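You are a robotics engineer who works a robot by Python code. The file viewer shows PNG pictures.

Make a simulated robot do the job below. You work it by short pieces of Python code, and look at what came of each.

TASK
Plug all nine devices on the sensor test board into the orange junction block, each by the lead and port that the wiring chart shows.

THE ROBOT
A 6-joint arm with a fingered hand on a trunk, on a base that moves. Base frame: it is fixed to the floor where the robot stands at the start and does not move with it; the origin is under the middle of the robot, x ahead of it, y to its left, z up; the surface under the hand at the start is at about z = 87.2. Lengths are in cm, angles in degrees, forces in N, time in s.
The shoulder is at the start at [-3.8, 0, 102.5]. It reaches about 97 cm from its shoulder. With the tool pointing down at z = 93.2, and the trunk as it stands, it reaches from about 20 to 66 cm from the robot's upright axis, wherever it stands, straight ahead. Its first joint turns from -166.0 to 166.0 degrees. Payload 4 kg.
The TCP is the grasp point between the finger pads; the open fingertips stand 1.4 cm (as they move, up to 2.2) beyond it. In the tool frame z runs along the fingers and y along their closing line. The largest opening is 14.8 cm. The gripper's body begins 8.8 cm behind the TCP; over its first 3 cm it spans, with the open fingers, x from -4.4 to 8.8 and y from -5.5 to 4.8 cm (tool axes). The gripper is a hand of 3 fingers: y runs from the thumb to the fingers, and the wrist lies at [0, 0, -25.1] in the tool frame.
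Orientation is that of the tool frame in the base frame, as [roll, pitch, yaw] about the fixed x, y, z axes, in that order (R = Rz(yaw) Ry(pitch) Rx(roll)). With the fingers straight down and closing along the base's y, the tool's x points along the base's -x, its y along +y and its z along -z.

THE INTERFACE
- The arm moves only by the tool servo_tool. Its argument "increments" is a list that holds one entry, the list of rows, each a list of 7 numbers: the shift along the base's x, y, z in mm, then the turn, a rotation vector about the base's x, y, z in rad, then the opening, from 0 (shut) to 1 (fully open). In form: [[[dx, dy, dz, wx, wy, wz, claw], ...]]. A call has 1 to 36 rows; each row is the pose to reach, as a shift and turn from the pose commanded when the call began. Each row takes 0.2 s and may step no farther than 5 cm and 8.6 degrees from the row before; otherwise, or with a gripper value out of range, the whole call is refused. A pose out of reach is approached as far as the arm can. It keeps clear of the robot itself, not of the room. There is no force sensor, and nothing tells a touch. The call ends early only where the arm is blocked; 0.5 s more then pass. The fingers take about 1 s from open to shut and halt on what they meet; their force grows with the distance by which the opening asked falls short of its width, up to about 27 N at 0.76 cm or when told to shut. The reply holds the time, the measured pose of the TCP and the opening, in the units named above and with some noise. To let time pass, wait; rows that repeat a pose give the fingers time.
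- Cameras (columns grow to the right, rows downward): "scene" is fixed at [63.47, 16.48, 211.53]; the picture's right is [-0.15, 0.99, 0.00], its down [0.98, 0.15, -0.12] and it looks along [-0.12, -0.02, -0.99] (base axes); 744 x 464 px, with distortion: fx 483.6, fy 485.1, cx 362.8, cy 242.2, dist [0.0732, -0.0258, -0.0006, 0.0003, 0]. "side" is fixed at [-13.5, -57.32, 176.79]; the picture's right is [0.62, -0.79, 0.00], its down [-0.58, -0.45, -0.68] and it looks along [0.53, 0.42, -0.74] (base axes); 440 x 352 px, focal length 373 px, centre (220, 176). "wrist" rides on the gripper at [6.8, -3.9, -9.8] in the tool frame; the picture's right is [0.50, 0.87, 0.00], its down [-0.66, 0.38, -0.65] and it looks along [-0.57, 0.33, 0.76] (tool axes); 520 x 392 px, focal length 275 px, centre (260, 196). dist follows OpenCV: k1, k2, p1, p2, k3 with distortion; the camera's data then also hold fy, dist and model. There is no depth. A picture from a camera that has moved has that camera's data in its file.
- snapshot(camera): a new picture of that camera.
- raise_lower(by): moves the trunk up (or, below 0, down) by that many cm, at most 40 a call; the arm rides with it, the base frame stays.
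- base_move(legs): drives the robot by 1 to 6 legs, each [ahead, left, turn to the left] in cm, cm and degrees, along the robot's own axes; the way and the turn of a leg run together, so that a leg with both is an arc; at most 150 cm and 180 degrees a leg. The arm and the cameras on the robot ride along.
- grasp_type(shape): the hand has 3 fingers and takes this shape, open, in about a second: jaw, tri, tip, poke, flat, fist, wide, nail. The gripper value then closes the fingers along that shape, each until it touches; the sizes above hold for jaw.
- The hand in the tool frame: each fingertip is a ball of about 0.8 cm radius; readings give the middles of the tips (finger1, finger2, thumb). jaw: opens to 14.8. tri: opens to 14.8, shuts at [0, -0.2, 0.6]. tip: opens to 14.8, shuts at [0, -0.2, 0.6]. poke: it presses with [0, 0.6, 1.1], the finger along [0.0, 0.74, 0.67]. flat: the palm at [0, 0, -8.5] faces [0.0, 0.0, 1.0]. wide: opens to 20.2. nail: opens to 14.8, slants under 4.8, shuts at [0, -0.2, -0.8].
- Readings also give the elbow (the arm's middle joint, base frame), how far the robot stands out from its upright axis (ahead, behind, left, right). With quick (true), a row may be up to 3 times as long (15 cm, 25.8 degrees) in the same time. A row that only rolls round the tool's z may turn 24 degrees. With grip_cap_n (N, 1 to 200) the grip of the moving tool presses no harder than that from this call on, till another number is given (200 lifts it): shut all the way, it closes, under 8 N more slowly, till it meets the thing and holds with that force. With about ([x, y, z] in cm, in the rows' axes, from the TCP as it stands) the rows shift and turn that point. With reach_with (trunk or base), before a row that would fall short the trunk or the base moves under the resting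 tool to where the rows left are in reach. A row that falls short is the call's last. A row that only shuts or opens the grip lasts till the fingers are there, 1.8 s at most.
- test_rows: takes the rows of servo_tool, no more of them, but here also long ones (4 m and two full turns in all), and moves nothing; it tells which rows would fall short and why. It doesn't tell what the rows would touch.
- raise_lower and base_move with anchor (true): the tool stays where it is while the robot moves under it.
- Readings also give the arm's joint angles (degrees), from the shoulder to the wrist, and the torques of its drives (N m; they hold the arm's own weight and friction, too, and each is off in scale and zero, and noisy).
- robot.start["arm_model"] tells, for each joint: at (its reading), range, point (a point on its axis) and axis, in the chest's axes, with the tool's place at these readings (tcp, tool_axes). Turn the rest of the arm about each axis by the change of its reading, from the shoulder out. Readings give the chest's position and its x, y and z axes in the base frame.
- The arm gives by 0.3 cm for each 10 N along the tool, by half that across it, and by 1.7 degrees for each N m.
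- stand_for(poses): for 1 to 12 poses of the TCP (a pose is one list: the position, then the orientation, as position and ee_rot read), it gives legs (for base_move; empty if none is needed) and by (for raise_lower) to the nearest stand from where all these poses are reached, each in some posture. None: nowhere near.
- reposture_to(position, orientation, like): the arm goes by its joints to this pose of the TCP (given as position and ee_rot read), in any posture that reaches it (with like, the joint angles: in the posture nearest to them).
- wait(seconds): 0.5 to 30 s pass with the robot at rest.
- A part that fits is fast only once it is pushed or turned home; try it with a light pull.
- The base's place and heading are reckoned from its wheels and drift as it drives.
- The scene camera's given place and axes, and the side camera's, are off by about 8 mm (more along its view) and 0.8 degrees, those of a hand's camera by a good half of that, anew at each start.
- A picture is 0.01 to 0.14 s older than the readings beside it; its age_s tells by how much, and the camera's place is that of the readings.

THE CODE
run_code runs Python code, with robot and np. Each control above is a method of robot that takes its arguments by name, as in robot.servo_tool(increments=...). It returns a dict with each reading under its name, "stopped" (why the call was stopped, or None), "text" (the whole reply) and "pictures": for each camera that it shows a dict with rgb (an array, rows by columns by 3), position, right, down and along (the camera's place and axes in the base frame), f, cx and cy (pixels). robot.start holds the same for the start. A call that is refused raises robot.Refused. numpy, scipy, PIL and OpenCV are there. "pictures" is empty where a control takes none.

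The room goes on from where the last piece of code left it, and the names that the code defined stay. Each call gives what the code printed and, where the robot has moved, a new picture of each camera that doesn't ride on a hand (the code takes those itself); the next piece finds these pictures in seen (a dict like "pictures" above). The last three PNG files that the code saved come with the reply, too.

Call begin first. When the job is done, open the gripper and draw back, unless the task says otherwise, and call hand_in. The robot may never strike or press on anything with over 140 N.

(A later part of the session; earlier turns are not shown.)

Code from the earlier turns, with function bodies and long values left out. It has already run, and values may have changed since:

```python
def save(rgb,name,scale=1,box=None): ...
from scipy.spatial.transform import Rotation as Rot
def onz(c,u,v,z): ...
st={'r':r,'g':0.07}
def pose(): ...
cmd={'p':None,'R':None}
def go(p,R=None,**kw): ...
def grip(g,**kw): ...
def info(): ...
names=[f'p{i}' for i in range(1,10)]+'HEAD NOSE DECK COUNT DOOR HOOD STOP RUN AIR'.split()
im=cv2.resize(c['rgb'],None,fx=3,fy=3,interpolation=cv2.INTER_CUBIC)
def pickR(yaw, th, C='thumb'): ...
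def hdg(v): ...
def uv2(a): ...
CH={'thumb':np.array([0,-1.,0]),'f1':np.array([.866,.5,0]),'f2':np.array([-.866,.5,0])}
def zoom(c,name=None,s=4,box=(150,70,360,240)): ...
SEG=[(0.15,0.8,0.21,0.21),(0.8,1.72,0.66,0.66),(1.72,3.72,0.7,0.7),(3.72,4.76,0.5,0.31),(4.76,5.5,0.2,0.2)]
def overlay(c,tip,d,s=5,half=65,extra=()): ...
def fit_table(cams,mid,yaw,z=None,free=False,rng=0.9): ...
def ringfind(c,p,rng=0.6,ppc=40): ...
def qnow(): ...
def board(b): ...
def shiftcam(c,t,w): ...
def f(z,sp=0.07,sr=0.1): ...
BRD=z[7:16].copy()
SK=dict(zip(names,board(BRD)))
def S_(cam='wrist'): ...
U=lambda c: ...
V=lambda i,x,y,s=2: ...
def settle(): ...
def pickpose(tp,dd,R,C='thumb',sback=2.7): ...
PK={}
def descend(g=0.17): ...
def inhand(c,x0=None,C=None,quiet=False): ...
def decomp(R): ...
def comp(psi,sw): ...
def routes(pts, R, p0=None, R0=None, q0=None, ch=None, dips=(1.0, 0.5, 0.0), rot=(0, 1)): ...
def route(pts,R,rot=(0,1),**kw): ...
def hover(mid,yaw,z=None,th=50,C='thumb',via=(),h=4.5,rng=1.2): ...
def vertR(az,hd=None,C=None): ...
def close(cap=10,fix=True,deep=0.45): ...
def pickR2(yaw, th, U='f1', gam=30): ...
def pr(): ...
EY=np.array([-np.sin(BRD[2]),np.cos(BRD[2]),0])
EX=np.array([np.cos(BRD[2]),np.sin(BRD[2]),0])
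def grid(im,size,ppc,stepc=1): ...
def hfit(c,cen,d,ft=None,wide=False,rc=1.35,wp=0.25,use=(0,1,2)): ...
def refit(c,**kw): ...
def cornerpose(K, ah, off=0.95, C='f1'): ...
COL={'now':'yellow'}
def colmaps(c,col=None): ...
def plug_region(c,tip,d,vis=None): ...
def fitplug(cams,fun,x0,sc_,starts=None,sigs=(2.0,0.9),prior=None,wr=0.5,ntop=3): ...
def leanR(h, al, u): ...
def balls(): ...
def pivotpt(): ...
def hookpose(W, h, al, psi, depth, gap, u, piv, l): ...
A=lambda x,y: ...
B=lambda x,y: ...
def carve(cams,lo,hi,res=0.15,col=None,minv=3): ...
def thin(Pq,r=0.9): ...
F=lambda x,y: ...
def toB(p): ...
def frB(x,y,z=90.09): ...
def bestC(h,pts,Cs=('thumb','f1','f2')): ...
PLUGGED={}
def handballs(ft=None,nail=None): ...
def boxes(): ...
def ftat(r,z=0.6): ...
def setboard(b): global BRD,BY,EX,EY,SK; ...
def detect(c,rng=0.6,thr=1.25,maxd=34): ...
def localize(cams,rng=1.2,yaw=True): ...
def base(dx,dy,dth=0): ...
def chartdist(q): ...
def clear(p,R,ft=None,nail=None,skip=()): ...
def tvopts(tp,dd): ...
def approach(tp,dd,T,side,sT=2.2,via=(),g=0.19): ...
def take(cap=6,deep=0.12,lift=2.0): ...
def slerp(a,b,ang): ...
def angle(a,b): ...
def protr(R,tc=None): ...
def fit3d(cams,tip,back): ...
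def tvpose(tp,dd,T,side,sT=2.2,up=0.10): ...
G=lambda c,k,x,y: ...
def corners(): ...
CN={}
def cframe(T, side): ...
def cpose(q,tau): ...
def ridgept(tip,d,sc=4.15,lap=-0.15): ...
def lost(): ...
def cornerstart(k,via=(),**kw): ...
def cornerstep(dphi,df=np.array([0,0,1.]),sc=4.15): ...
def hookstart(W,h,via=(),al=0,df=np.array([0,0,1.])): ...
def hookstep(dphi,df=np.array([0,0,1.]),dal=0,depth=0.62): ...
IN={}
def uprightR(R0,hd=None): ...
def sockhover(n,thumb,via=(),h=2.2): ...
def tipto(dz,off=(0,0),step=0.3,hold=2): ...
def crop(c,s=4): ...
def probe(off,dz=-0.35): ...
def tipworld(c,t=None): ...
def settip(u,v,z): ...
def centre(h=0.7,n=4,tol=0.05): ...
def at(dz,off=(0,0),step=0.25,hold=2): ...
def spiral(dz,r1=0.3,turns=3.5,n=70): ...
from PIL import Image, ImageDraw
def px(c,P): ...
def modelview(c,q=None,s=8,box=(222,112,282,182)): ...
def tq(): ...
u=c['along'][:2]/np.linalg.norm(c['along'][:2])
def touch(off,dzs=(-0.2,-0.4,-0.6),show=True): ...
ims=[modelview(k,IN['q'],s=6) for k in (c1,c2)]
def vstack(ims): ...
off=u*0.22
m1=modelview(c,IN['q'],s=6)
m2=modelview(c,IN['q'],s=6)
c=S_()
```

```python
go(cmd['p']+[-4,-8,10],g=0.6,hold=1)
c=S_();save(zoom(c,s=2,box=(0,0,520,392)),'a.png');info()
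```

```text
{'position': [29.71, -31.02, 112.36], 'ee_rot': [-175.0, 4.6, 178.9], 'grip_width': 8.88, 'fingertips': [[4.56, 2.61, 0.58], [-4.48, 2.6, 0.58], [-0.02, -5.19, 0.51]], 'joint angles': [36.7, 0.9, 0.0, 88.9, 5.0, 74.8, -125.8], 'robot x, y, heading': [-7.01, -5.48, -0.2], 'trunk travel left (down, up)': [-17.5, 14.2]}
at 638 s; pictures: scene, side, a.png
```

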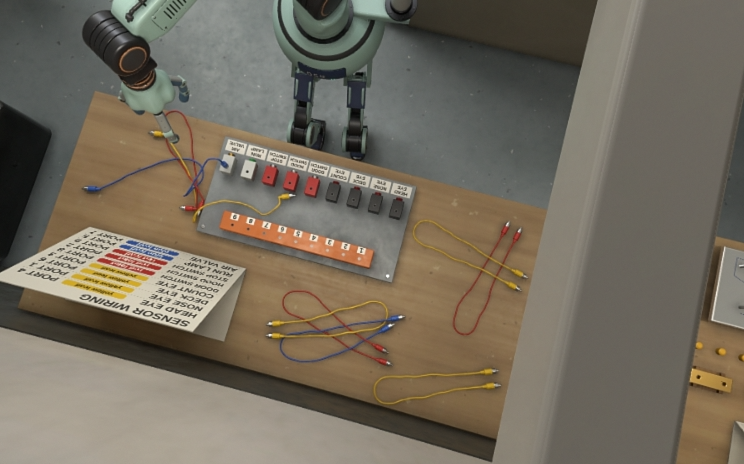

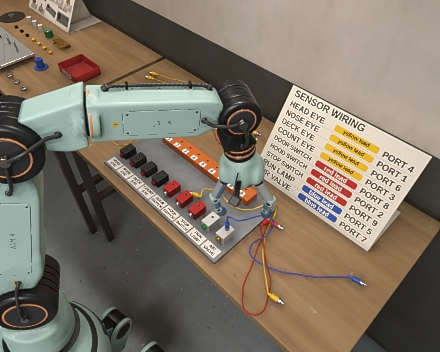

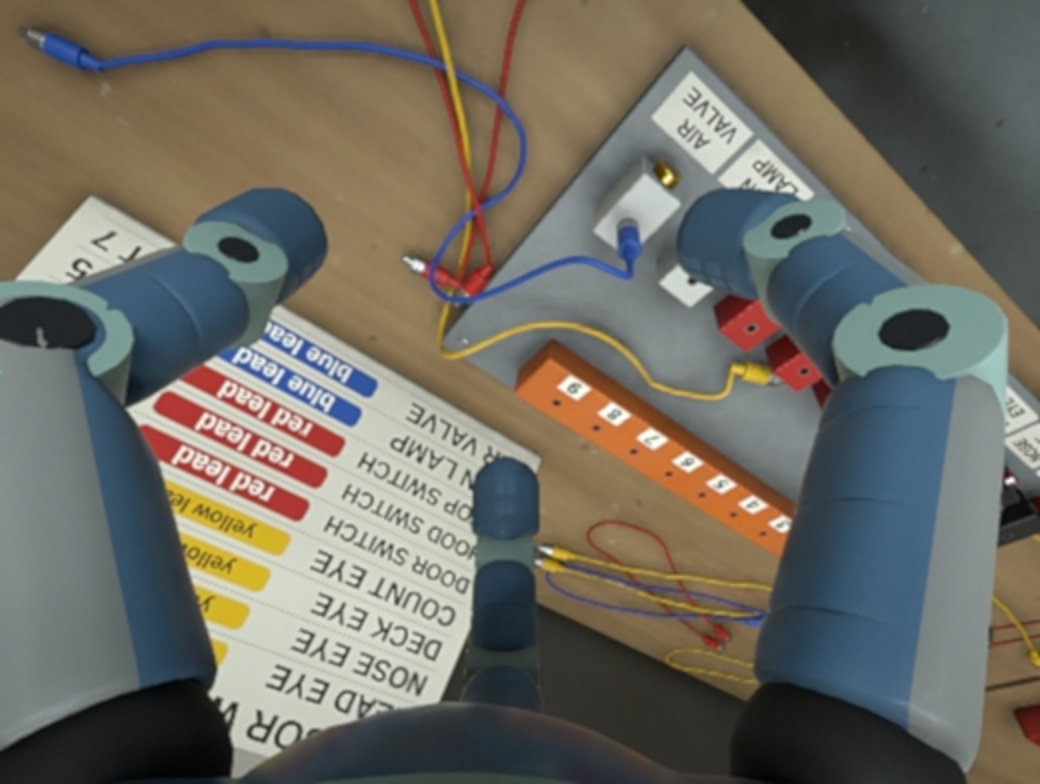

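```python
print([ (k,v) for k,v in st['r'].items() if 'out' in k or 'stand' in k]);print(SEG)
COL['now']='blue'
tpB=onz(c,12,18,86.67);rb=onz(c,50,34,86.67);print(tpB,rb,hdg(tpB-rb))
base(9,-8)
c=S_();localize([c],1.5,yaw=True);save(zoom(c,s=2,box=(0,0,520,392)),'a.png')
tp,dd,s=fit_table([c],(tpB+rb)/2,hdg(tpB-rb),rng=1.2);print(tp,hdg(dd),s);tvopts(tp,dd)
```

```text
[("joints allow a turn about the tool's z of", [290.0, -40.0]), ('stands out', [43.6, 31.3, 35.3, 33.1])]
[(0.15, np.float64(0.88), np.float64(0.2), np.float64(0.2)), (np.float64(0.88), np.float64(1.79), np.float64(0.655), np.float64(0.655)), (np.float64(1.79), np.float64(3.61), np.float64(0.635), np.float64(0.635)), (np.float64(3.61), np.float64(4.64), np.float64(0.44), np.float64(0.28)), (np.float64(4.64), np.float64(5.239999999999999), np.float64(0.19), np.float64(0.19))]
[ 43.94 -60.35  86.67] [ 43.38 -56.03  86.67] -82.62189073156006
[2.17, -13.8, -0.3] [38.63, -39.44, 112.29] None
too few 0
[ 44.85 -60.1   86.67] -73.53854157182911 -0.1345820281513291
f1 1 cam az 148 (5.94, 'chart', 2) (-132, np.float64(-5.0))
f1 -1 cam az -32 (6.77, 'chart', 14) no route
f2 1 cam az -92 (5.94, 'chart', 9) (-12, np.float64(-125.0))
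f2 -1 cam az 88 (4.86, 'chart', 22) (-192, np.float64(56.0))
thumb 1 cam az 28 (5.94, 'chart', 16) (-252, np.float64(115.0))
thumb -1 cam az -152 (6.77, 'chart', 7) (-72, np.float64(-64.0))
at 639 s; pictures: scene, side, a.png
```

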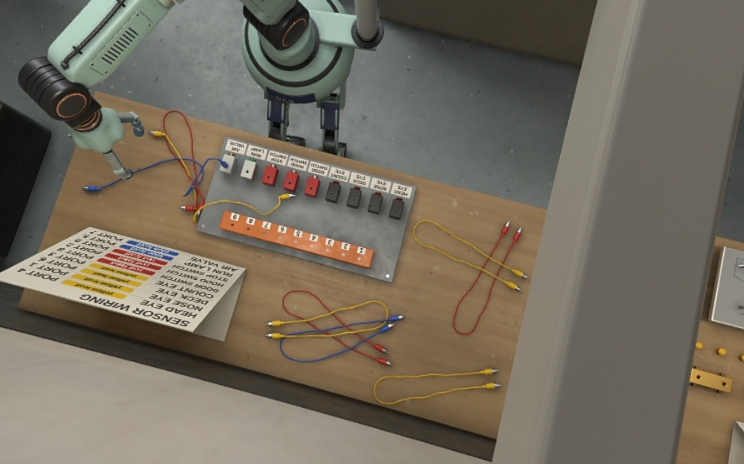

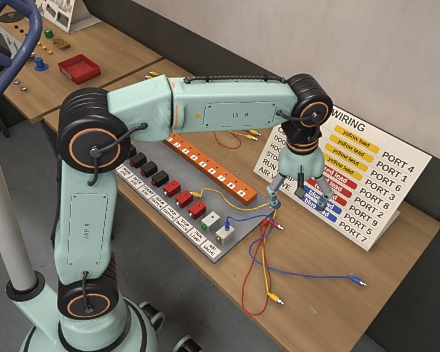

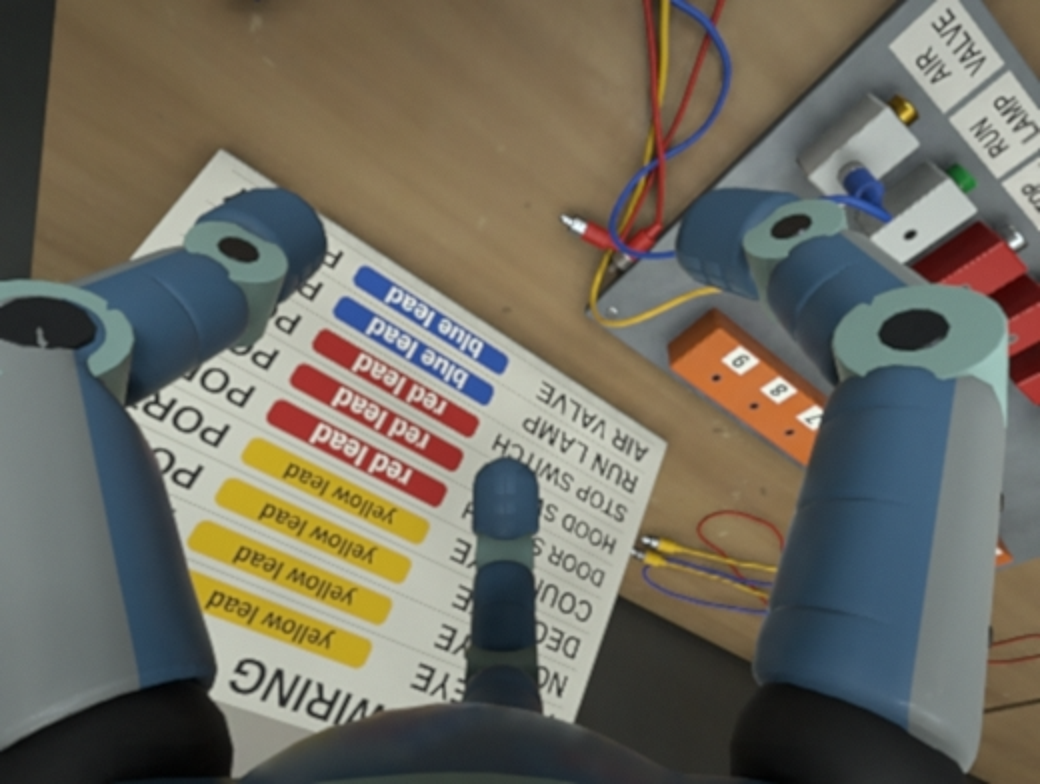

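```python
def hover(tp,dd,T,side,h=6,via=(),rng=1.5,g=0.4):
    p,R=tvpose(tp,dd,T,side)
    route(list(via)+[p+[0,0,h]],R,g=g,grip_cap_n=5);go(cmd['p'],R,hold=1);settle();c=S_()
    tp2,dd2,s=fit_table([c],tp-2.7*dd,hdg(dd),tp[2],rng=rng);print('hover fit',tp2,round(hdg(dd2),1),round(s,2))
    return tp2,dd2,c
tp=np.array([43.94,-60.35,86.67]);dd=uv2(-82.6)
tp,dd,c=hover(tp,dd,'thumb',1,via=[[36,-48,106]])
save(zoom(c,s=2,box=(0,0,520,392)),'a.png');save(overlay(c,tp,dd,s=4,half=60),'b.png')
```

```text
hover fit [ 43.78 -60.85  86.67] -84.4 0.72
at 651 s; pictures: scene, side, a.png, b.png
```

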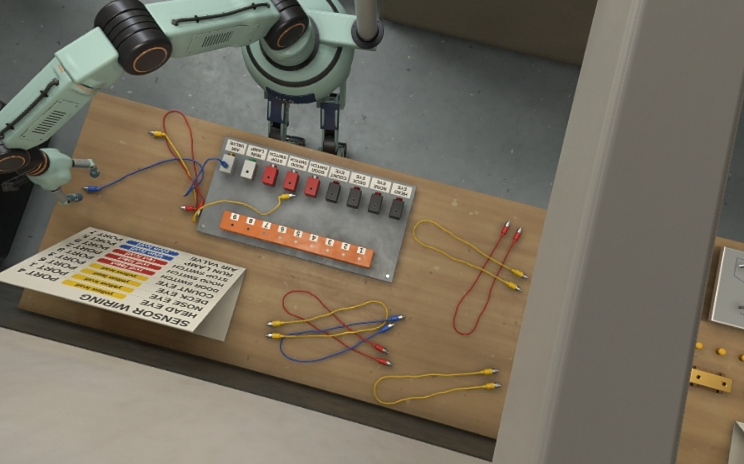

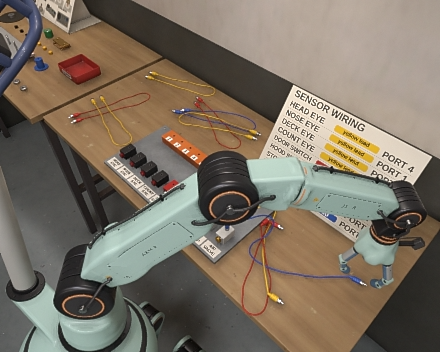

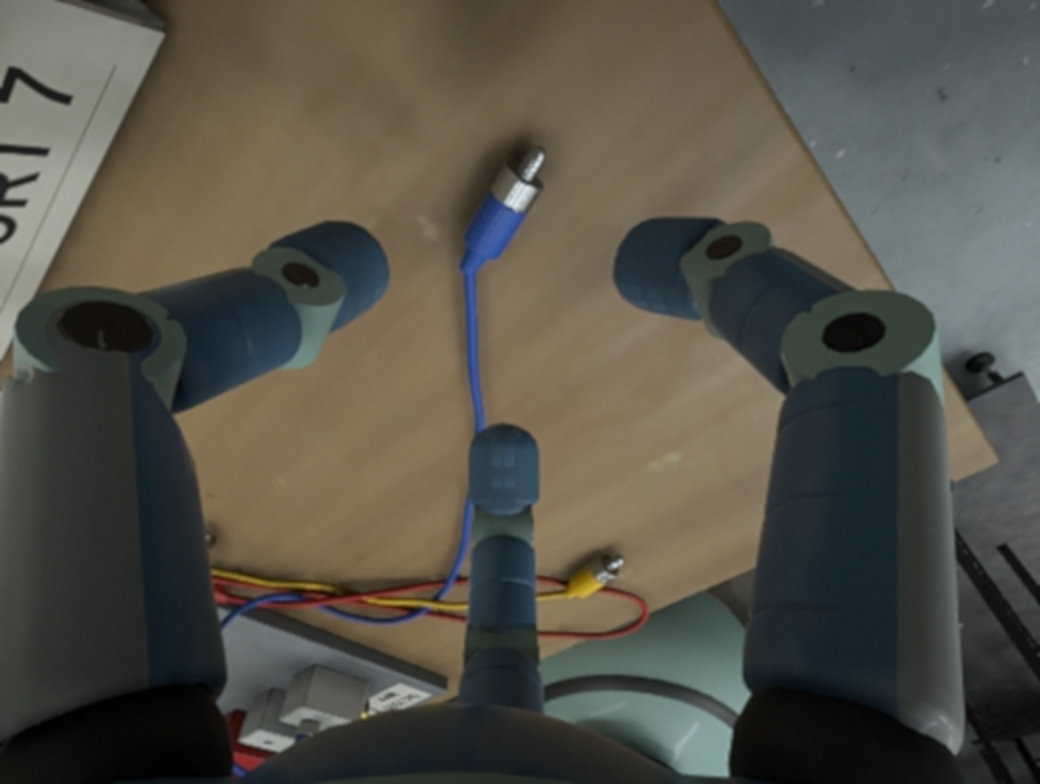

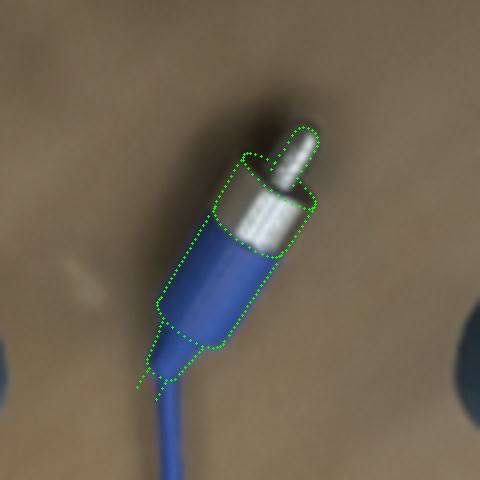

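```python
i1=approach(tp,dd,'thumb',1,sT=2.25)
i2=take()
def hstack(ims):
    ims=[Image.fromarray(np.asarray(m)) for m in ims]
    W=Image.new('RGB',(sum(m.width for m in ims),max(m.height for m in ims)));x=0
    for m in ims: W.paste(m,(x,0));x+=m.width
    return W
hstack([i1,i2]).save('a.png')
```

```text
2.5cm [ 43.79 -60.75  86.67] -83.3 0.73
low [ 43.9  -60.82  86.67] -82.7 0.7 off [ 0.09 -0.08  0.  ] err [-0.1  -0.01  0.1 ]
[-0.04  0.04  0.29] [[1.88, 1.12, 0.59], [-1.93, 1.09, 0.64], [-0.02, -2.19, 0.57]] [0.92 0.88 0.95] [-25.39, 0.44, -1.83, 0.05] 2.78
[0.03 0.1  0.25] [[1.3, 0.81, 0.4], [-1.38, 0.99, 0.45], [0.04, -1.7, 0.67]] [1.07 1.03 0.82] [-24.77, 1.08, -1.99, -0.65] 1.85
[-0.16 -0.01  0.08] [[1.26, 0.86, 0.52], [-1.33, 0.87, 0.5], [0.04, -1.7, 0.67]] [2.91 2.93 2.76] [-28.72, 0.98, -3.98, -0.06] 1.67
hfit tip [ 2.52 -0.78  1.05] dir [ 0.99 -0.11  0.06] phi 86.7 score 0.65 dist [1.57 1.4  1.2 ] s [1.45 4.03 2.38]
at 659 s; pictures: scene, side, a.png
```

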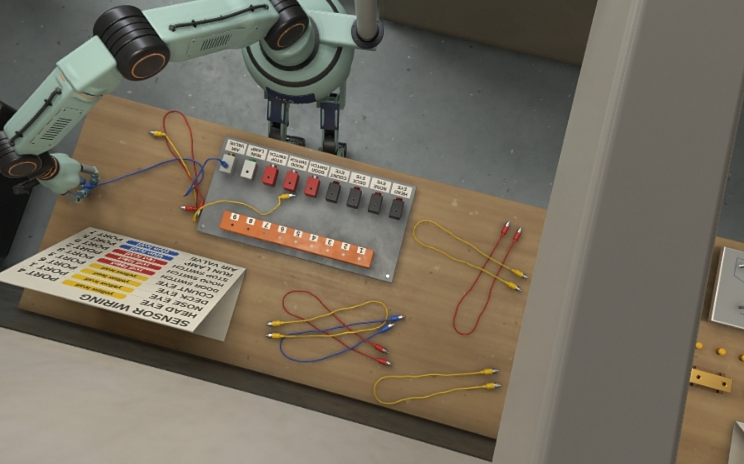

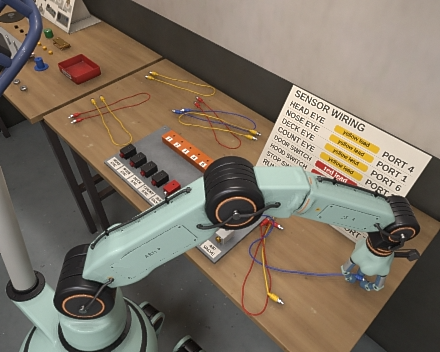

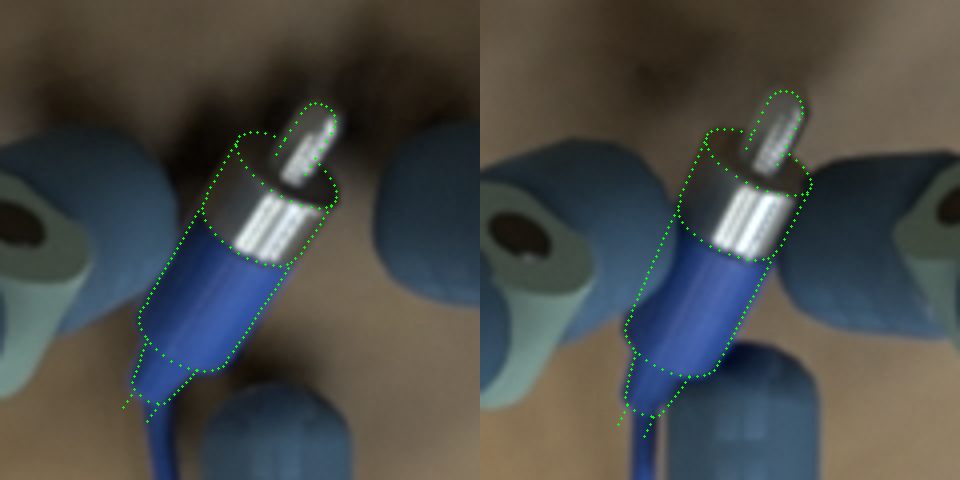

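```python
def putback(g=0.19):
    go(PK['p']+[0,0,0.15],PK['R'],step=0.6,hold=1);grip(g);go(PK['p']+[0,0,0.4],hold=1);settle();c=S_()
    tp,dd,s=fit_table([c],PK['tp']-2.7*PK['dd'],hdg(PK['dd']),PK['tp'][2],rng=0.9);print('after',tp,round(hdg(dd),1),round(s,2));return tp,dd,c
def reaim(tp,dd,sT,n=2):
    T,side=PK['T'],PK['side'];z=tp[2]
    for k in range(n):
        p,R=tvpose(tp,dd,T,side,sT);go(p+[0,0,0.35],R,hold=2,step=0.6);settle();c=S_()
        tp,dd,s=fit_table([c],tp-2.7*dd,hdg(dd),z,rng=0.6);p2,R2=tvpose(tp,dd,T,side,sT)
        print('low',tp,round(hdg(dd),1),round(s,2),'off',p2-p,'err',pose()[0]-cmd['p'])
        if np.linalg.norm(p2-p)<0.15: break
    PK.update(tp=tp,dd=dd,sT=sT,p=p2,R=R,low=c);return overlay(c,tp,dd,s=4,half=60)
tp,dd,c=putback();i1=reaim(tp,dd,2.0);i2=take(deep=0.0);hstack([i1,i2]).save('a.png')
```

```text
after [ 44.3  -60.94  86.67] -66.4 0.71
low [ 44.34 -60.83  86.67] -67.7 0.74 off [0.07 0.14 0.  ] err [-0.11 -0.03 -0.06]
low [ 44.32 -61.01  86.67] -67.6 0.73 off [-0.02 -0.18  0.  ] err [-0.08  0.04  0.13]
[-0.03 -0.04  0.09] [[1.9, 1.1, 0.58], [-1.93, 1.17, 0.55], [-0.01, -2.14, 0.62]] [0.86 0.89 0.83] [-26.92, 1.16, -2.12, -0.37] 2.89
[ 0.01 -0.03  0.08] [[1.34, 0.75, 0.43], [-1.37, 0.66, 0.46], [-0.05, -1.81, 0.56]] [1.   0.97 0.88] [-26.37, 1.0, -2.53, -0.58] 1.97
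[-0.15  0.05 -0.09] [[1.28, 0.79, 0.44], [-1.16, 0.68, 0.43], [0.06, -1.65, 0.48]] [2.82 2.84 2.78] [-29.35, 0.71, -3.72, -0.06] 1.97
hfit tip [ 1.77 -0.2   0.88] dir [ 0.99  0.14 -0.04] phi 92.4 score 0.62 dist [1.39 1.39 1.29] s [0.33 2.76 1.87]
at 670 s; pictures: scene, side, a.png
```

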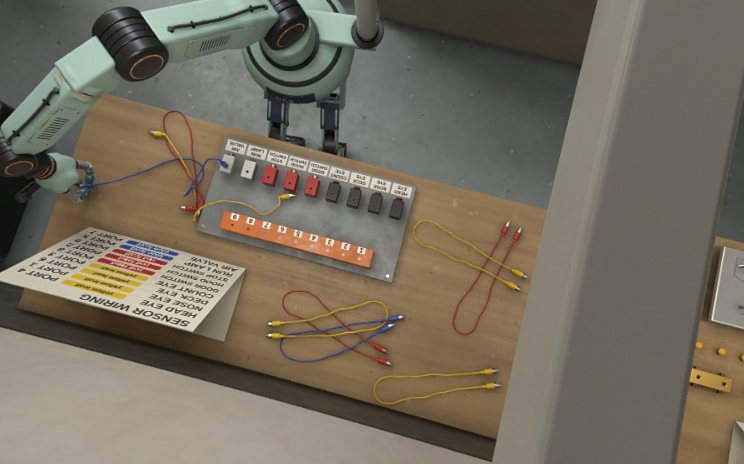

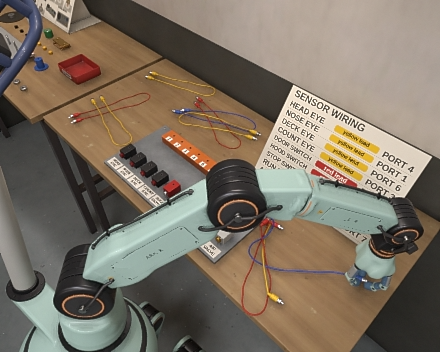

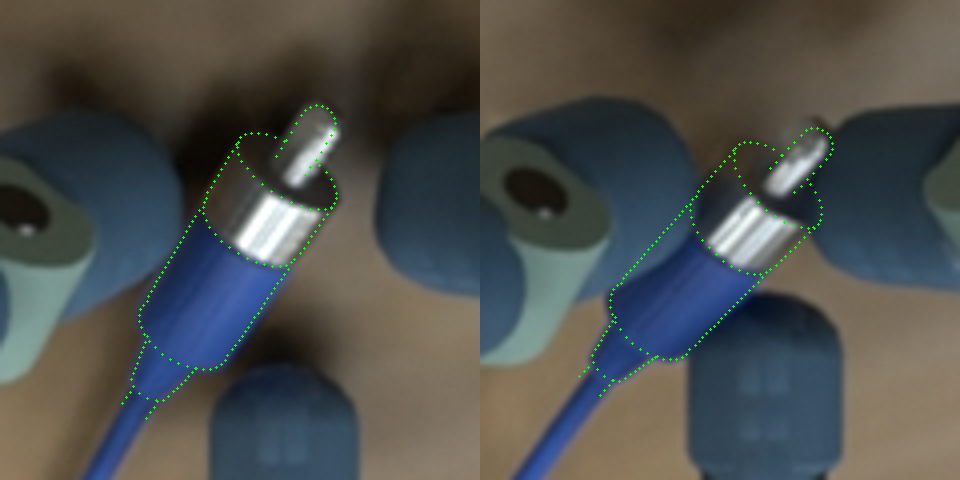

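```python
go(cmd['p']+[0,0,6],step=1.5)
im=cornerstart('n9',via=[[43,-48,98],[44,-32,98]])
save(im,'a.png');save(zoom(CN['c'],s=2,box=(0,0,520,392)),'b.png');print(st['r']['fingertips'])
```

```text
Traceback (most recent call last):
  File "code111", line 2, in <module>
    im=cornerstart('n9',via=[[43,-48,98],[44,-32,98]])
  File "code82", line 22, in cornerstart
    route(list(via)+[p+[0,0,4]],R,step=2.5,**kw);go(p+[0,0,1.0],R,hold=2,step=1);settle();c=S_();CN['c']=c
    ~~~~~^^^^^^^^^^^^^^^^^^^^^^^^^^^^^^^^^^^^^^^
  File "code34", line 27, in route
    if way is None: raise RuntimeError('no route '+str(Q))
                    ^^^^^^^^^^^^^^^^^^^^^^^^^^^^^^^^^^^^^^
RuntimeError: no route ['limit [ 13.87   9.47 103.15   3.07  56.92 171.55]', 'limit [ 13.87   9.47 103.15   3.07  56.92 171.55]', 'limit [ 13.87   9.47 103.15   3.07  56.92 171.55]', 'limit [  16.35    9.61  101.98    3.56   58.08 -172.74]', 'limit [  16.35    9.61  101.98    3.56   58.08 -172.74]', 'limit [  16.35    9.61  101.98    3.56   58.08 -172.74]']
at 671 s; pictures: scene, side
```

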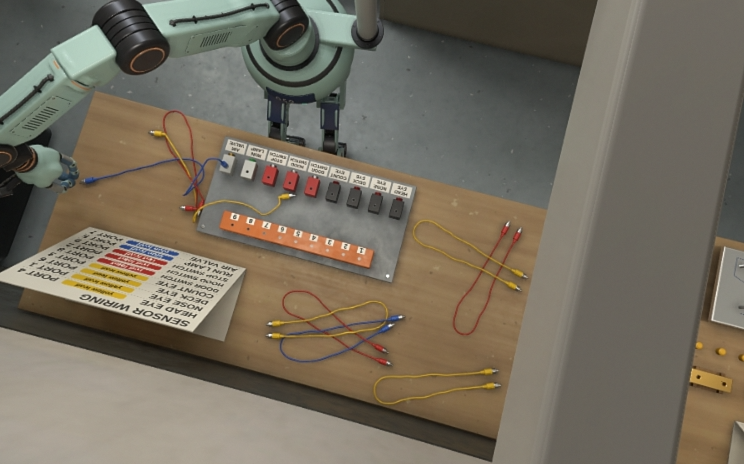

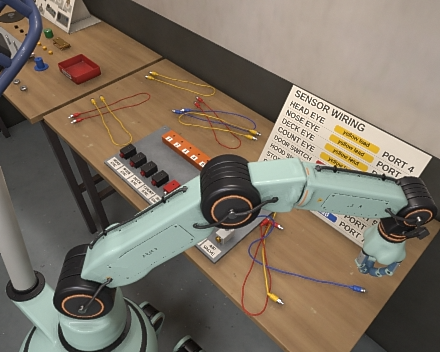

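```python
print(lost(),st['r']['fingertips'],qnow());c=S_();save(zoom(c,s=2,box=(0,0,520,392)),'b.png')
```

```text
True [[0.74, 0.44, 0.63], [-0.72, 0.37, 0.73], [0.03, -0.73, 0.64]] [ 47.9  38.6  58.9   8.3  75.4 107.8]
at 671 s; pictures: b.png
```

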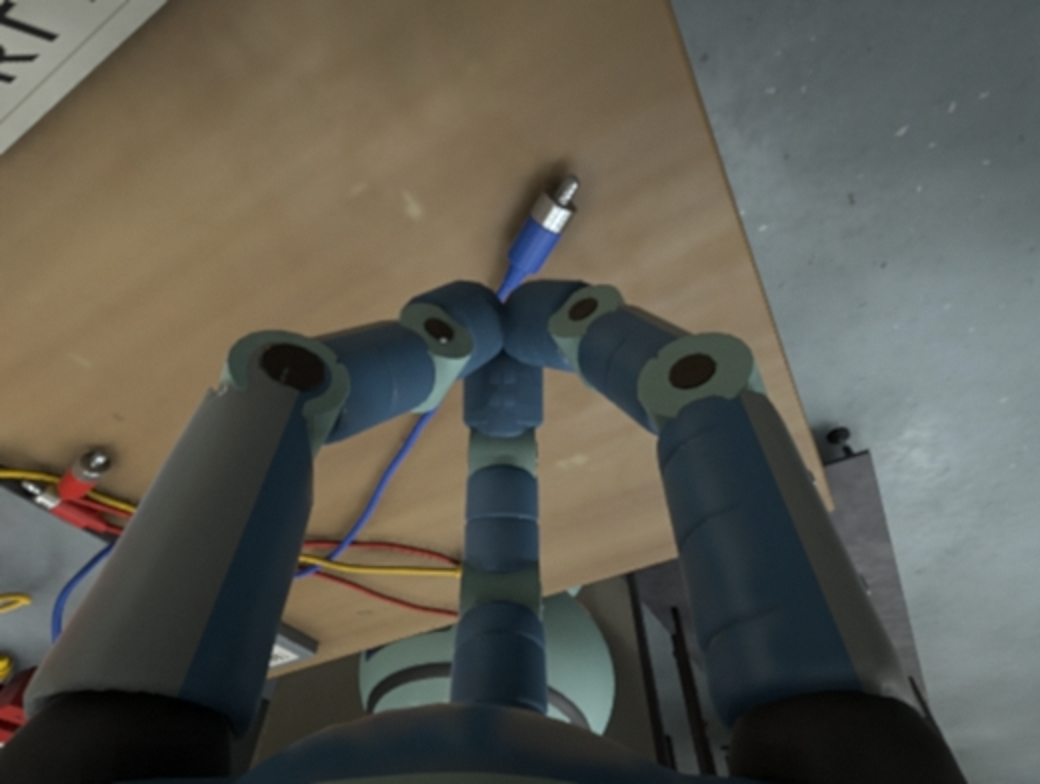

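```python
def tvpose(tp,dd,T,side,sT=2.25,up=0.10,y0=0.75,lean=2.5):
    R=pickR(hdg(dd)+90*side,0,T);dh=uv2(hdg(dd));ax=np.cross(dh,dd);n=np.linalg.norm(ax)
    if n>1e-6: R=Rot.from_rotvec(ax/n*np.arcsin(n)).as_matrix()@R
    # lean so that the lone finger is the low one
    e=R@CH[T];R=Rot.from_rotvec(np.cross(e,R[:,2])*np.radians(lean)).as_matrix()@R
    return tp-sT*dd-R@(y0*CH[T]+[0,0,0.6+up]),R
tp=onz(c,286,88,86.67);rb=onz(c,254,143,86.67)
tp,dd,s=fit_table([c],(tp+rb)/2,hdg(tp-rb),rng=0.9);print(tp,hdg(dd),s)
p,R=tvpose(tp,dd,'thumb',1);print((R@ftat(2.3).T).T+p)
i1=approach(tp,dd,'thumb',1,sT=2.25,g=0.205);print(st['r']['fingertips']);save(i1,'a.png')
```

```text
[ 42.76 -61.87  86.67] -66.36906249995491 0.7045058260648727
[[ 40.92 -62.39  86.85]
 [ 39.32 -58.74  86.85]
 [ 43.28 -59.18  86.7 ]]
2.5cm [ 42.44 -61.77  86.67] -66.1 0.73
low [ 42.61 -61.81  86.67] -66.0 0.69 off [ 0.16 -0.04  0.  ] err [-0.03  0.06 -0.04]
[[1.95, 1.02, 0.59], [-1.95, 1.16, 0.61], [0.06, -2.3, 0.54]]
at 676 s; pictures: scene, side, a.png
```

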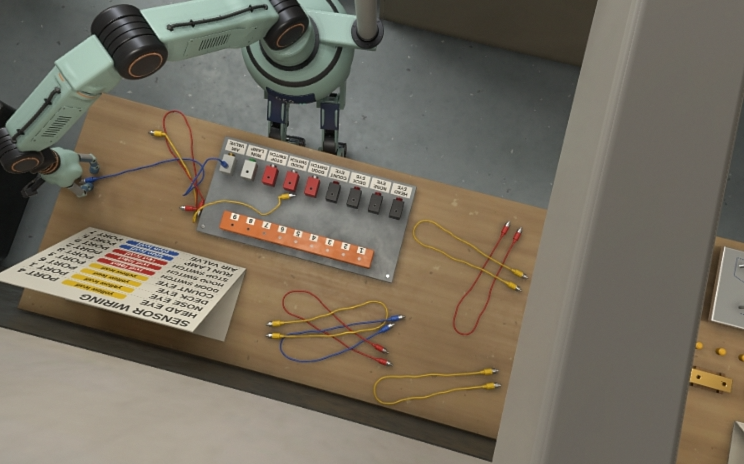

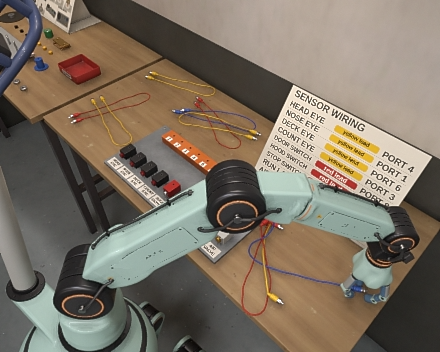

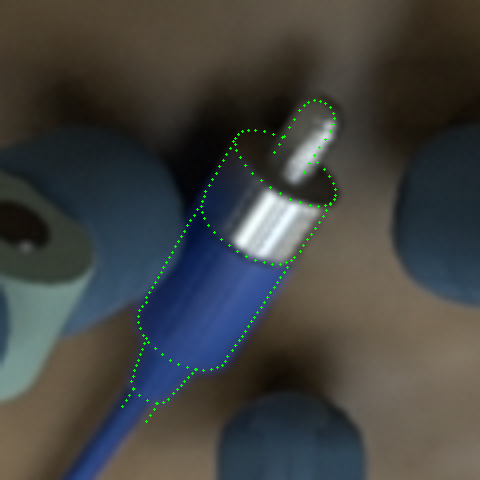

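```python
p,R=PK['p'],PK['R']
go(p+[0,0,0.3],R);go(p-[0,0,0.2],R,hold=2,step=0.3);pr()
grip(0,grip_cap_n=2);pr();settle();pr()
c=S_();i1=hfit(c,R.T@(PK['tp']-2.4*PK['dd']-p),R.T@PK['dd'],rc=1.33,wide=True);save(i1,'a.png')
```

```text
[-0.04  0.07  0.4 ] [[1.95, 1.02, 0.59], [-1.95, 1.16, 0.61], [-0.03, -2.22, 0.44]] [1.04 1.01 1.06] [-25.77, 1.33, -1.98, -0.25] 3.02
[-0.01  0.07  0.4 ] [[1.38, 0.78, 0.64], [-1.21, 0.82, 0.56], [-0.05, -1.94, 0.63]] [0.98 1.05 0.88] [-24.24, 0.86, -1.29, -0.61] 1.99
[-0.01  0.08  0.4 ] [[1.38, 0.78, 0.64], [-1.21, 0.82, 0.56], [-0.05, -1.94, 0.63]] [0.98 1.05 0.88] [-23.94, 0.98, -1.59, -0.61] 1.98
hfit tip [ 2.31 -0.72  0.75] dir [ 1.   -0.02  0.01] phi 89.6 score 0.65 dist [1.49 1.49 1.26] s [0.96 3.55 2.34]
at 679 s; pictures: scene, side, a.png
```

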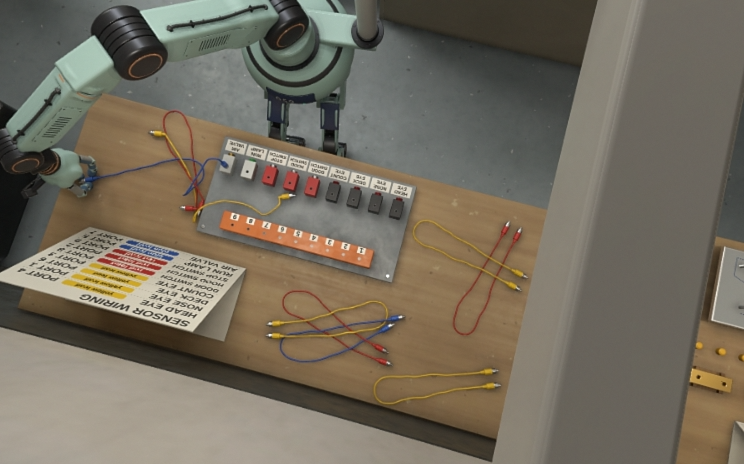

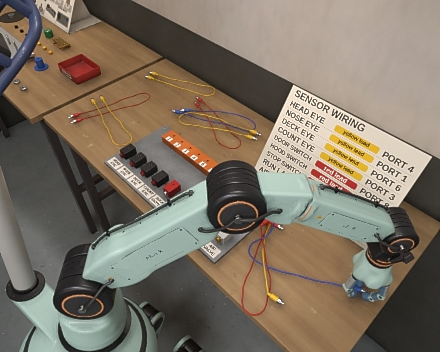

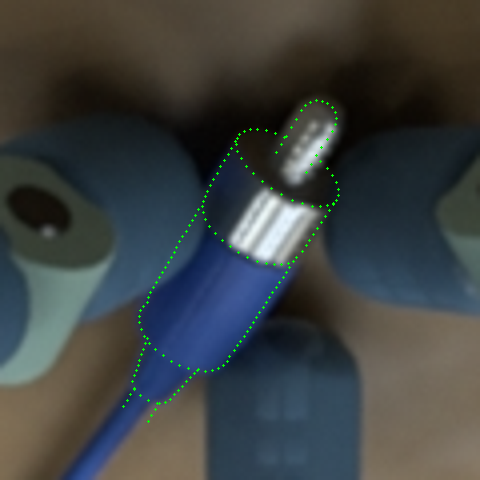

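```python
grip(0,grip_cap_n=6);pr()
go(p+[0,0,0.3],R,step=0.25,hold=1);pr()
go(p+[0,0,2.0],R,step=0.6,hold=2);pr();c=S_();i1=refit(c,rc=1.3)
go(p+[0,0,6.0],R,step=1.0,hold=2);pr();c=S_();i2=refit(c,rc=1.3)
hstack([i1,i2]).save('a.png')
```

```text
[-0.01  0.08  0.4 ] [[0.85, 0.7, 0.46], [-0.89, 0.73, 0.35], [-0.05, -1.78, 0.59]] [1.15 1.25 0.92] [-24.77, 0.5, -1.53, -0.74] 1.89
[0.02 0.04 0.03] [[0.85, 0.7, 0.46], [-0.89, 0.73, 0.35], [-0.05, -1.78, 0.59]] [1.28 1.39 1.04] [-29.53, 0.9, -3.93, -0.2] 1.73
[-0.27  0.01 -0.  ] [[0.85, 0.7, 0.46], [-0.89, 0.73, 0.35], [-0.05, -1.78, 0.59]] [2.95 3.06 2.71] [-29.52, 1.11, -3.43, -0.08] 1.73
hfit tip [ 2.18 -0.62  0.97] dir [ 1.   -0.01 -0.02] phi 91.1 score 0.62 dist [1.41 1.48 1.26] s [1.34 3.08 2.21]
[-0.1  -0.05 -0.06] [[0.85, 0.7, 0.46], [-0.89, 0.73, 0.35], [-0.05, -1.78, 0.59]] [6.9  7.   6.65] [-28.04, 0.76, -3.5, -0.18] 1.73
hfit tip [ 2.22 -0.64  0.9 ] dir [ 1.   -0.02 -0.03] phi 91.9 score 0.71 dist [1.41 1.48 1.23] s [1.37 3.11 2.24]
at 683 s; pictures: scene, side, a.png
```

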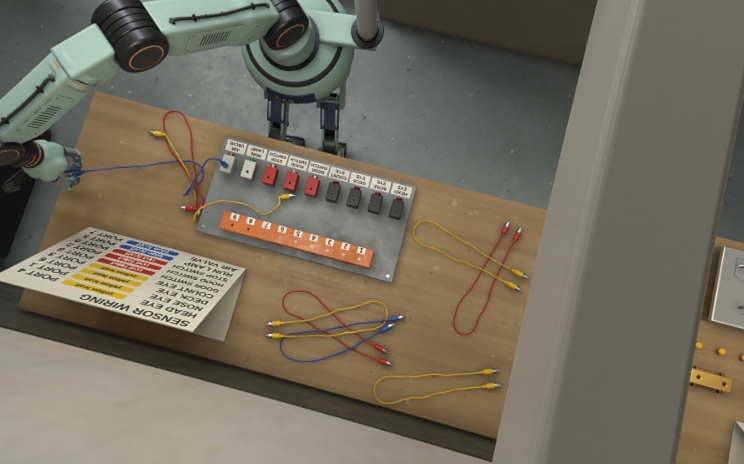

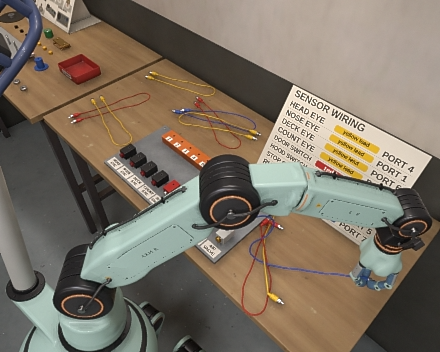

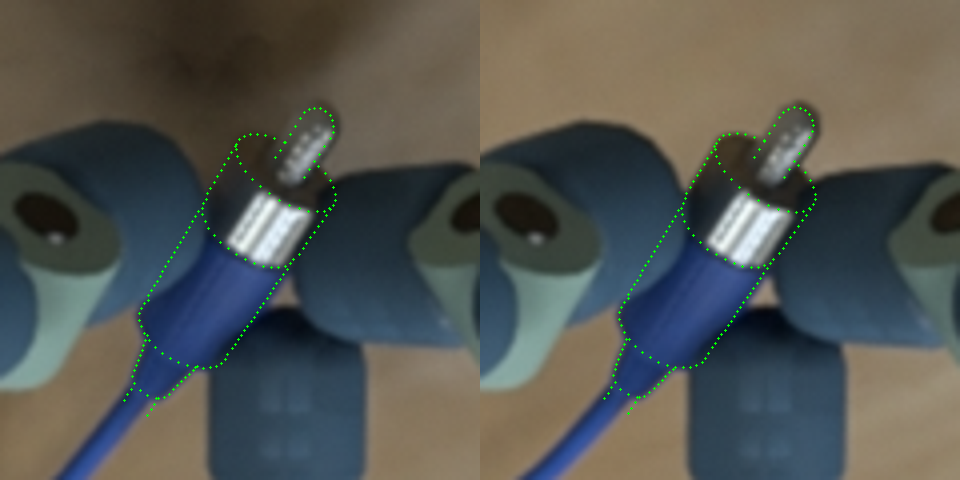

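```python
def take(deep=0.2,lift=2.5):
    p,R,tp,dd=[PK[k] for k in ('p','R','tp','dd')]
    go(p+[0,0,0.3],R);go(p-[0,0,deep],R,hold=2,step=0.3);e=pose()[0]-cmd['p']
    grip(0,grip_cap_n=2);f1=np.array(st['r']['fingertips'])
    grip(0,grip_cap_n=6);print('press',e,'cap2',f1[:,:2].ravel(),'cap6',np.array(st['r']['fingertips'])[:,:2].ravel())
    go(p+[0,0,0.3],R,step=0.25);go(p+[0,0,lift],R,step=0.6,hold=2);c=S_();PK['c']=c
    if lost(): raise RuntimeError('plug lost')
    return hfit(c,R.T@(tp-2.4*dd-p),R.T@dd,rc=1.35,wide=True)
def cpose(q,tau):
    K,hr,hl=corners()[CN['k']];T,side=PK['T'],PK['side'];a,l=cframe(T,side)
    ah=(hl if side>0 else hr)+CN.get('dy',0)
    R=leanR(ah,tau,a);return K-R@q,R
def cornerstart(k,via=(),dy=0,**kw):
    CN.clear();CN.update(k=k,dy=dy);q=ridgept(PK['htp'],PK['hd']);p,R=cpose(q,0)
    route(list(via)+[p+[0,0,4]],R,step=2.5,**kw);go(p+[0,0,1.0],R,hold=2,step=1);settle();c=S_();CN['c']=c
    if lost(): raise RuntimeError('plug lost')
    localize([c],0.9,yaw=False)
    return refit(c,rc=1.35,wide=True)
def copts(via=(),dys=(0,),ks=None):
    a,l=cframe(PK['T'],PK['side'])
    for k in ks or corners():
        for dy in dys:
            CN.clear();CN.update(k=k,dy=dy);p,R=cpose(ridgept(PK['htp'],PK['hd']),0);w,Q,d=routes(list(via)+[p+[0,0,4]],R)
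            p2,_=cpose(a*1.1+l*-0.15+[0,0,-0.3],0)
            print(k,dy,clear(p2,R,ftat(1.2)),(round(d),Q[-1].round()) if w else 'no route')
copts([[43,-45,98]],(-12,0,12),['n9','f9'])
```

```text
n9 -12 (-0.05, 'block', 7) no route
n9 0 (-0.05, 'block', 7) no route
n9 12 (-0.19, 'block', 15) (-19, array([ 13.,  10., 102.,   3.,  57., 160.]))
f9 -12 (-0.06, 'block', 7) (47, array([11., 18., 89.,  2., 62., 97.]))
f9 0 (-0.05, 'block', 7) (59, array([10., 18., 89.,  2., 62., 86.]))
f9 12 (-0.19, 'block', 15) (71, array([10., 18., 89.,  2., 62., 74.]))
at 683 s; pictures: none, as the robot has not moved
```

```python
go(cmd['p']+[0,3,3],step=1.5)
im=cornerstart('f9',via=[[44,-45,98],[48,-30,98]],dy=-6)
hstack([im,zoom(CN['c'],s=1,box=(0,0,520,392))]).save('a.png');print(st['r']['fingertips'])
```

```text
too few 1
hfit tip [ 2.2  -0.71  0.97] dir [ 1.   -0.05 -0.03] phi 91.9 score 0.52 dist [1.45 1.51 1.28] s [1.4  3.05 2.16]
[[0.85, 0.7, 0.46], [-0.8, 0.75, 0.31], [-0.03, -1.79, 0.57]]
at 690 s; pictures: scene, side, a.png
```

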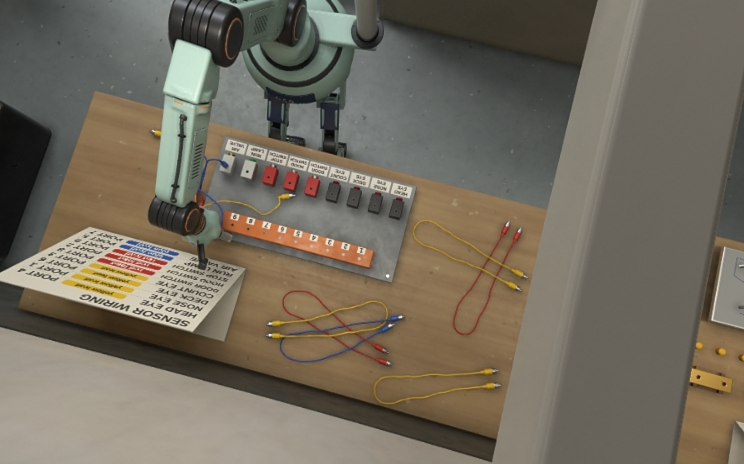

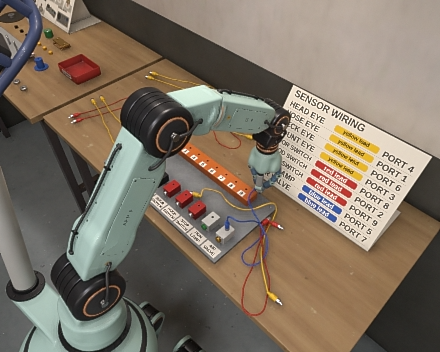

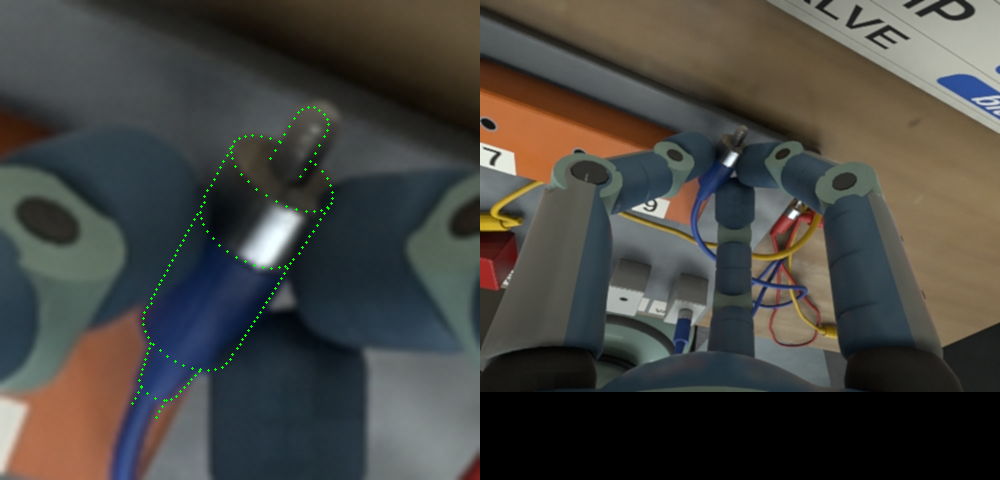

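```python
def boardview(c,s=2):
    im=Image.fromarray(c['rgb']).resize((520*s,392*s),Image.BICUBIC);d=ImageDraw.Draw(im)
    def seg(a,b,col):
        P=[a+(b-a)*t for t in np.linspace(0,1,30)];P=[q for q in P if (q-c['position'])@c['along']>1]
        if len(P)>1: d.line([tuple((px(c,q)+0.5)*s) for q in P],fill=col,width=1)
    for n,lo,hi in boxes():
        if n in('table',) or n.startswith('plug'): continue
        cs=[SK['p5']+EX*a+EY*b for a,b in [(lo[0],lo[1]),(hi[0],lo[1]),(hi[0],hi[1]),(lo[0],hi[1])]]
        for q in cs: q[2]=hi[2]
        for i in range(4): seg(cs[i],cs[i-1],(0,255,0))
    for n in names:
        if (SK[n]-c['position'])@c['along']>1:
            u=(px(c,SK[n])+0.5)*s;d.ellipse([u[0]-2,u[1]-2,u[0]+2,u[1]+2],fill=(0,255,255))
    return im
c=CN['c'];print([(n,(q-SK[n])[:2],round(s,2)) for n,q,s in detect(c,1.5,1.0)]);boardview(c).save('a.png')
```

```text
[('p9', array([-1.4 , -0.66]), 1.09), ('RUN', array([ 0.37, -0.2 ]), 1.75)]
at 690 s; pictures: a.png
```

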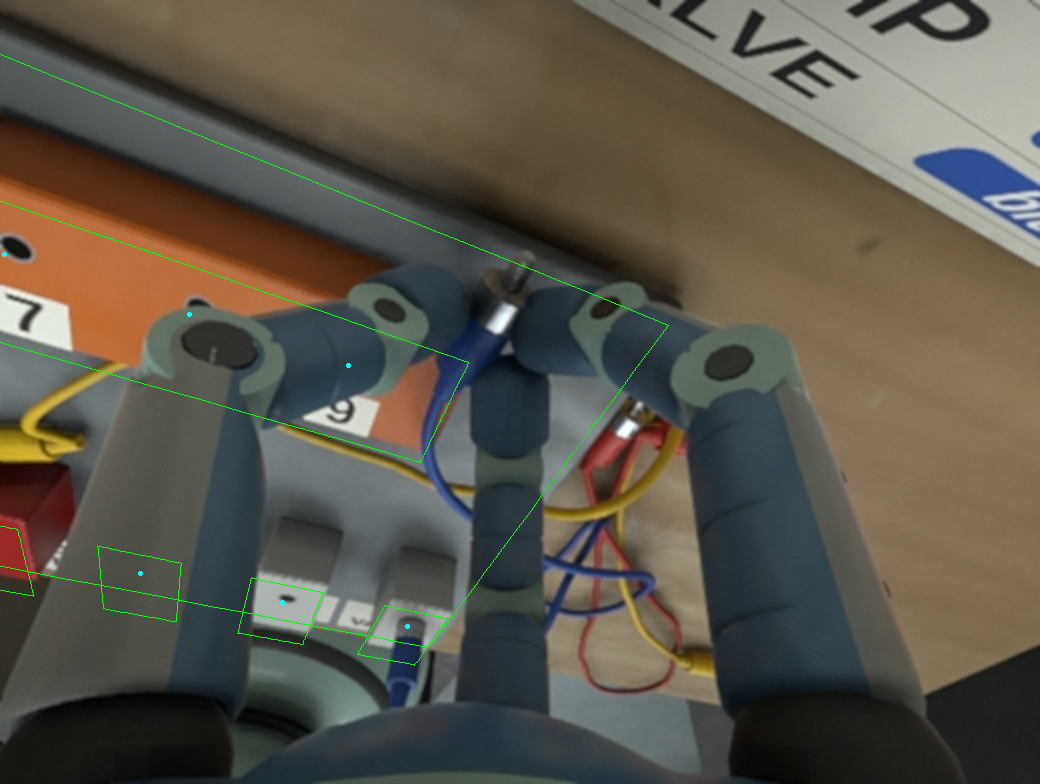

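```python
q7,s7=ringfind(c,SK['p7'],0.7);sh=q7-SK['p7'];print(sh,s7)
b=BRD.copy();b[:2]+=sh[:2];setboard(b)
q=ridgept(PK['htp'],PK['hd']);p,R=cpose(q,0);go(p+[0,0,0.2],R,step=0.4,hold=1)
grip(0,grip_cap_n=2.5)
ims=[cornerstep(15)];ims.append(cornerstep(17));hstack(ims).save('a.png')
```

```text
[ 0.26 -0.36  0.  ] 1.4348477125167847
Traceback (most recent call last):
  File "code119", line 5, in <module>
    ims=[cornerstep(15)];ims.append(cornerstep(17));hstack(ims).save('a.png')
         ~~~~~~~~~~^^^^
  File "code82", line 38, in cornerstep
    if lost(): raise RuntimeError('plug lost')
               ^^^^^^^^^^^^^^^^^^^^^^^^^^^^^^^
RuntimeError: plug lost
at 693 s; pictures: scene, side
```

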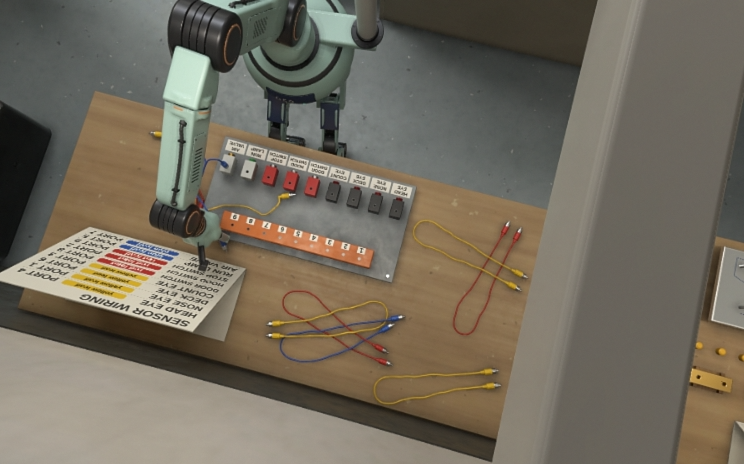

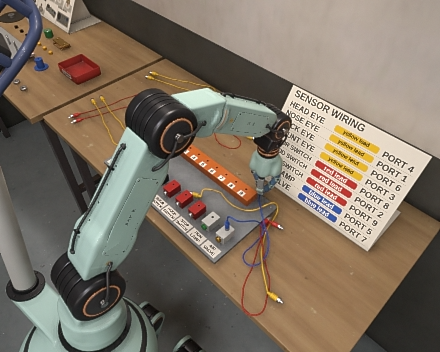

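```python
c0=CN['c'];print(st['r']['fingertips'])
go(cmd['p']+[0,0,2],g=0.2,step=1);go(cmd['p']+[-3,0,6],g=0.5,hold=1);c=S_()
hstack([zoom(c0,s=1,box=(0,0,520,392))]).save('a.png');save(zoom(c,s=2,box=(0,0,520,392)),'b.png')
```

```text
[[0.68, 0.42, 0.68], [-0.74, 0.42, 0.72], [0.07, -0.95, 0.7]]
at 695 s; pictures: scene, side, a.png, b.png
```

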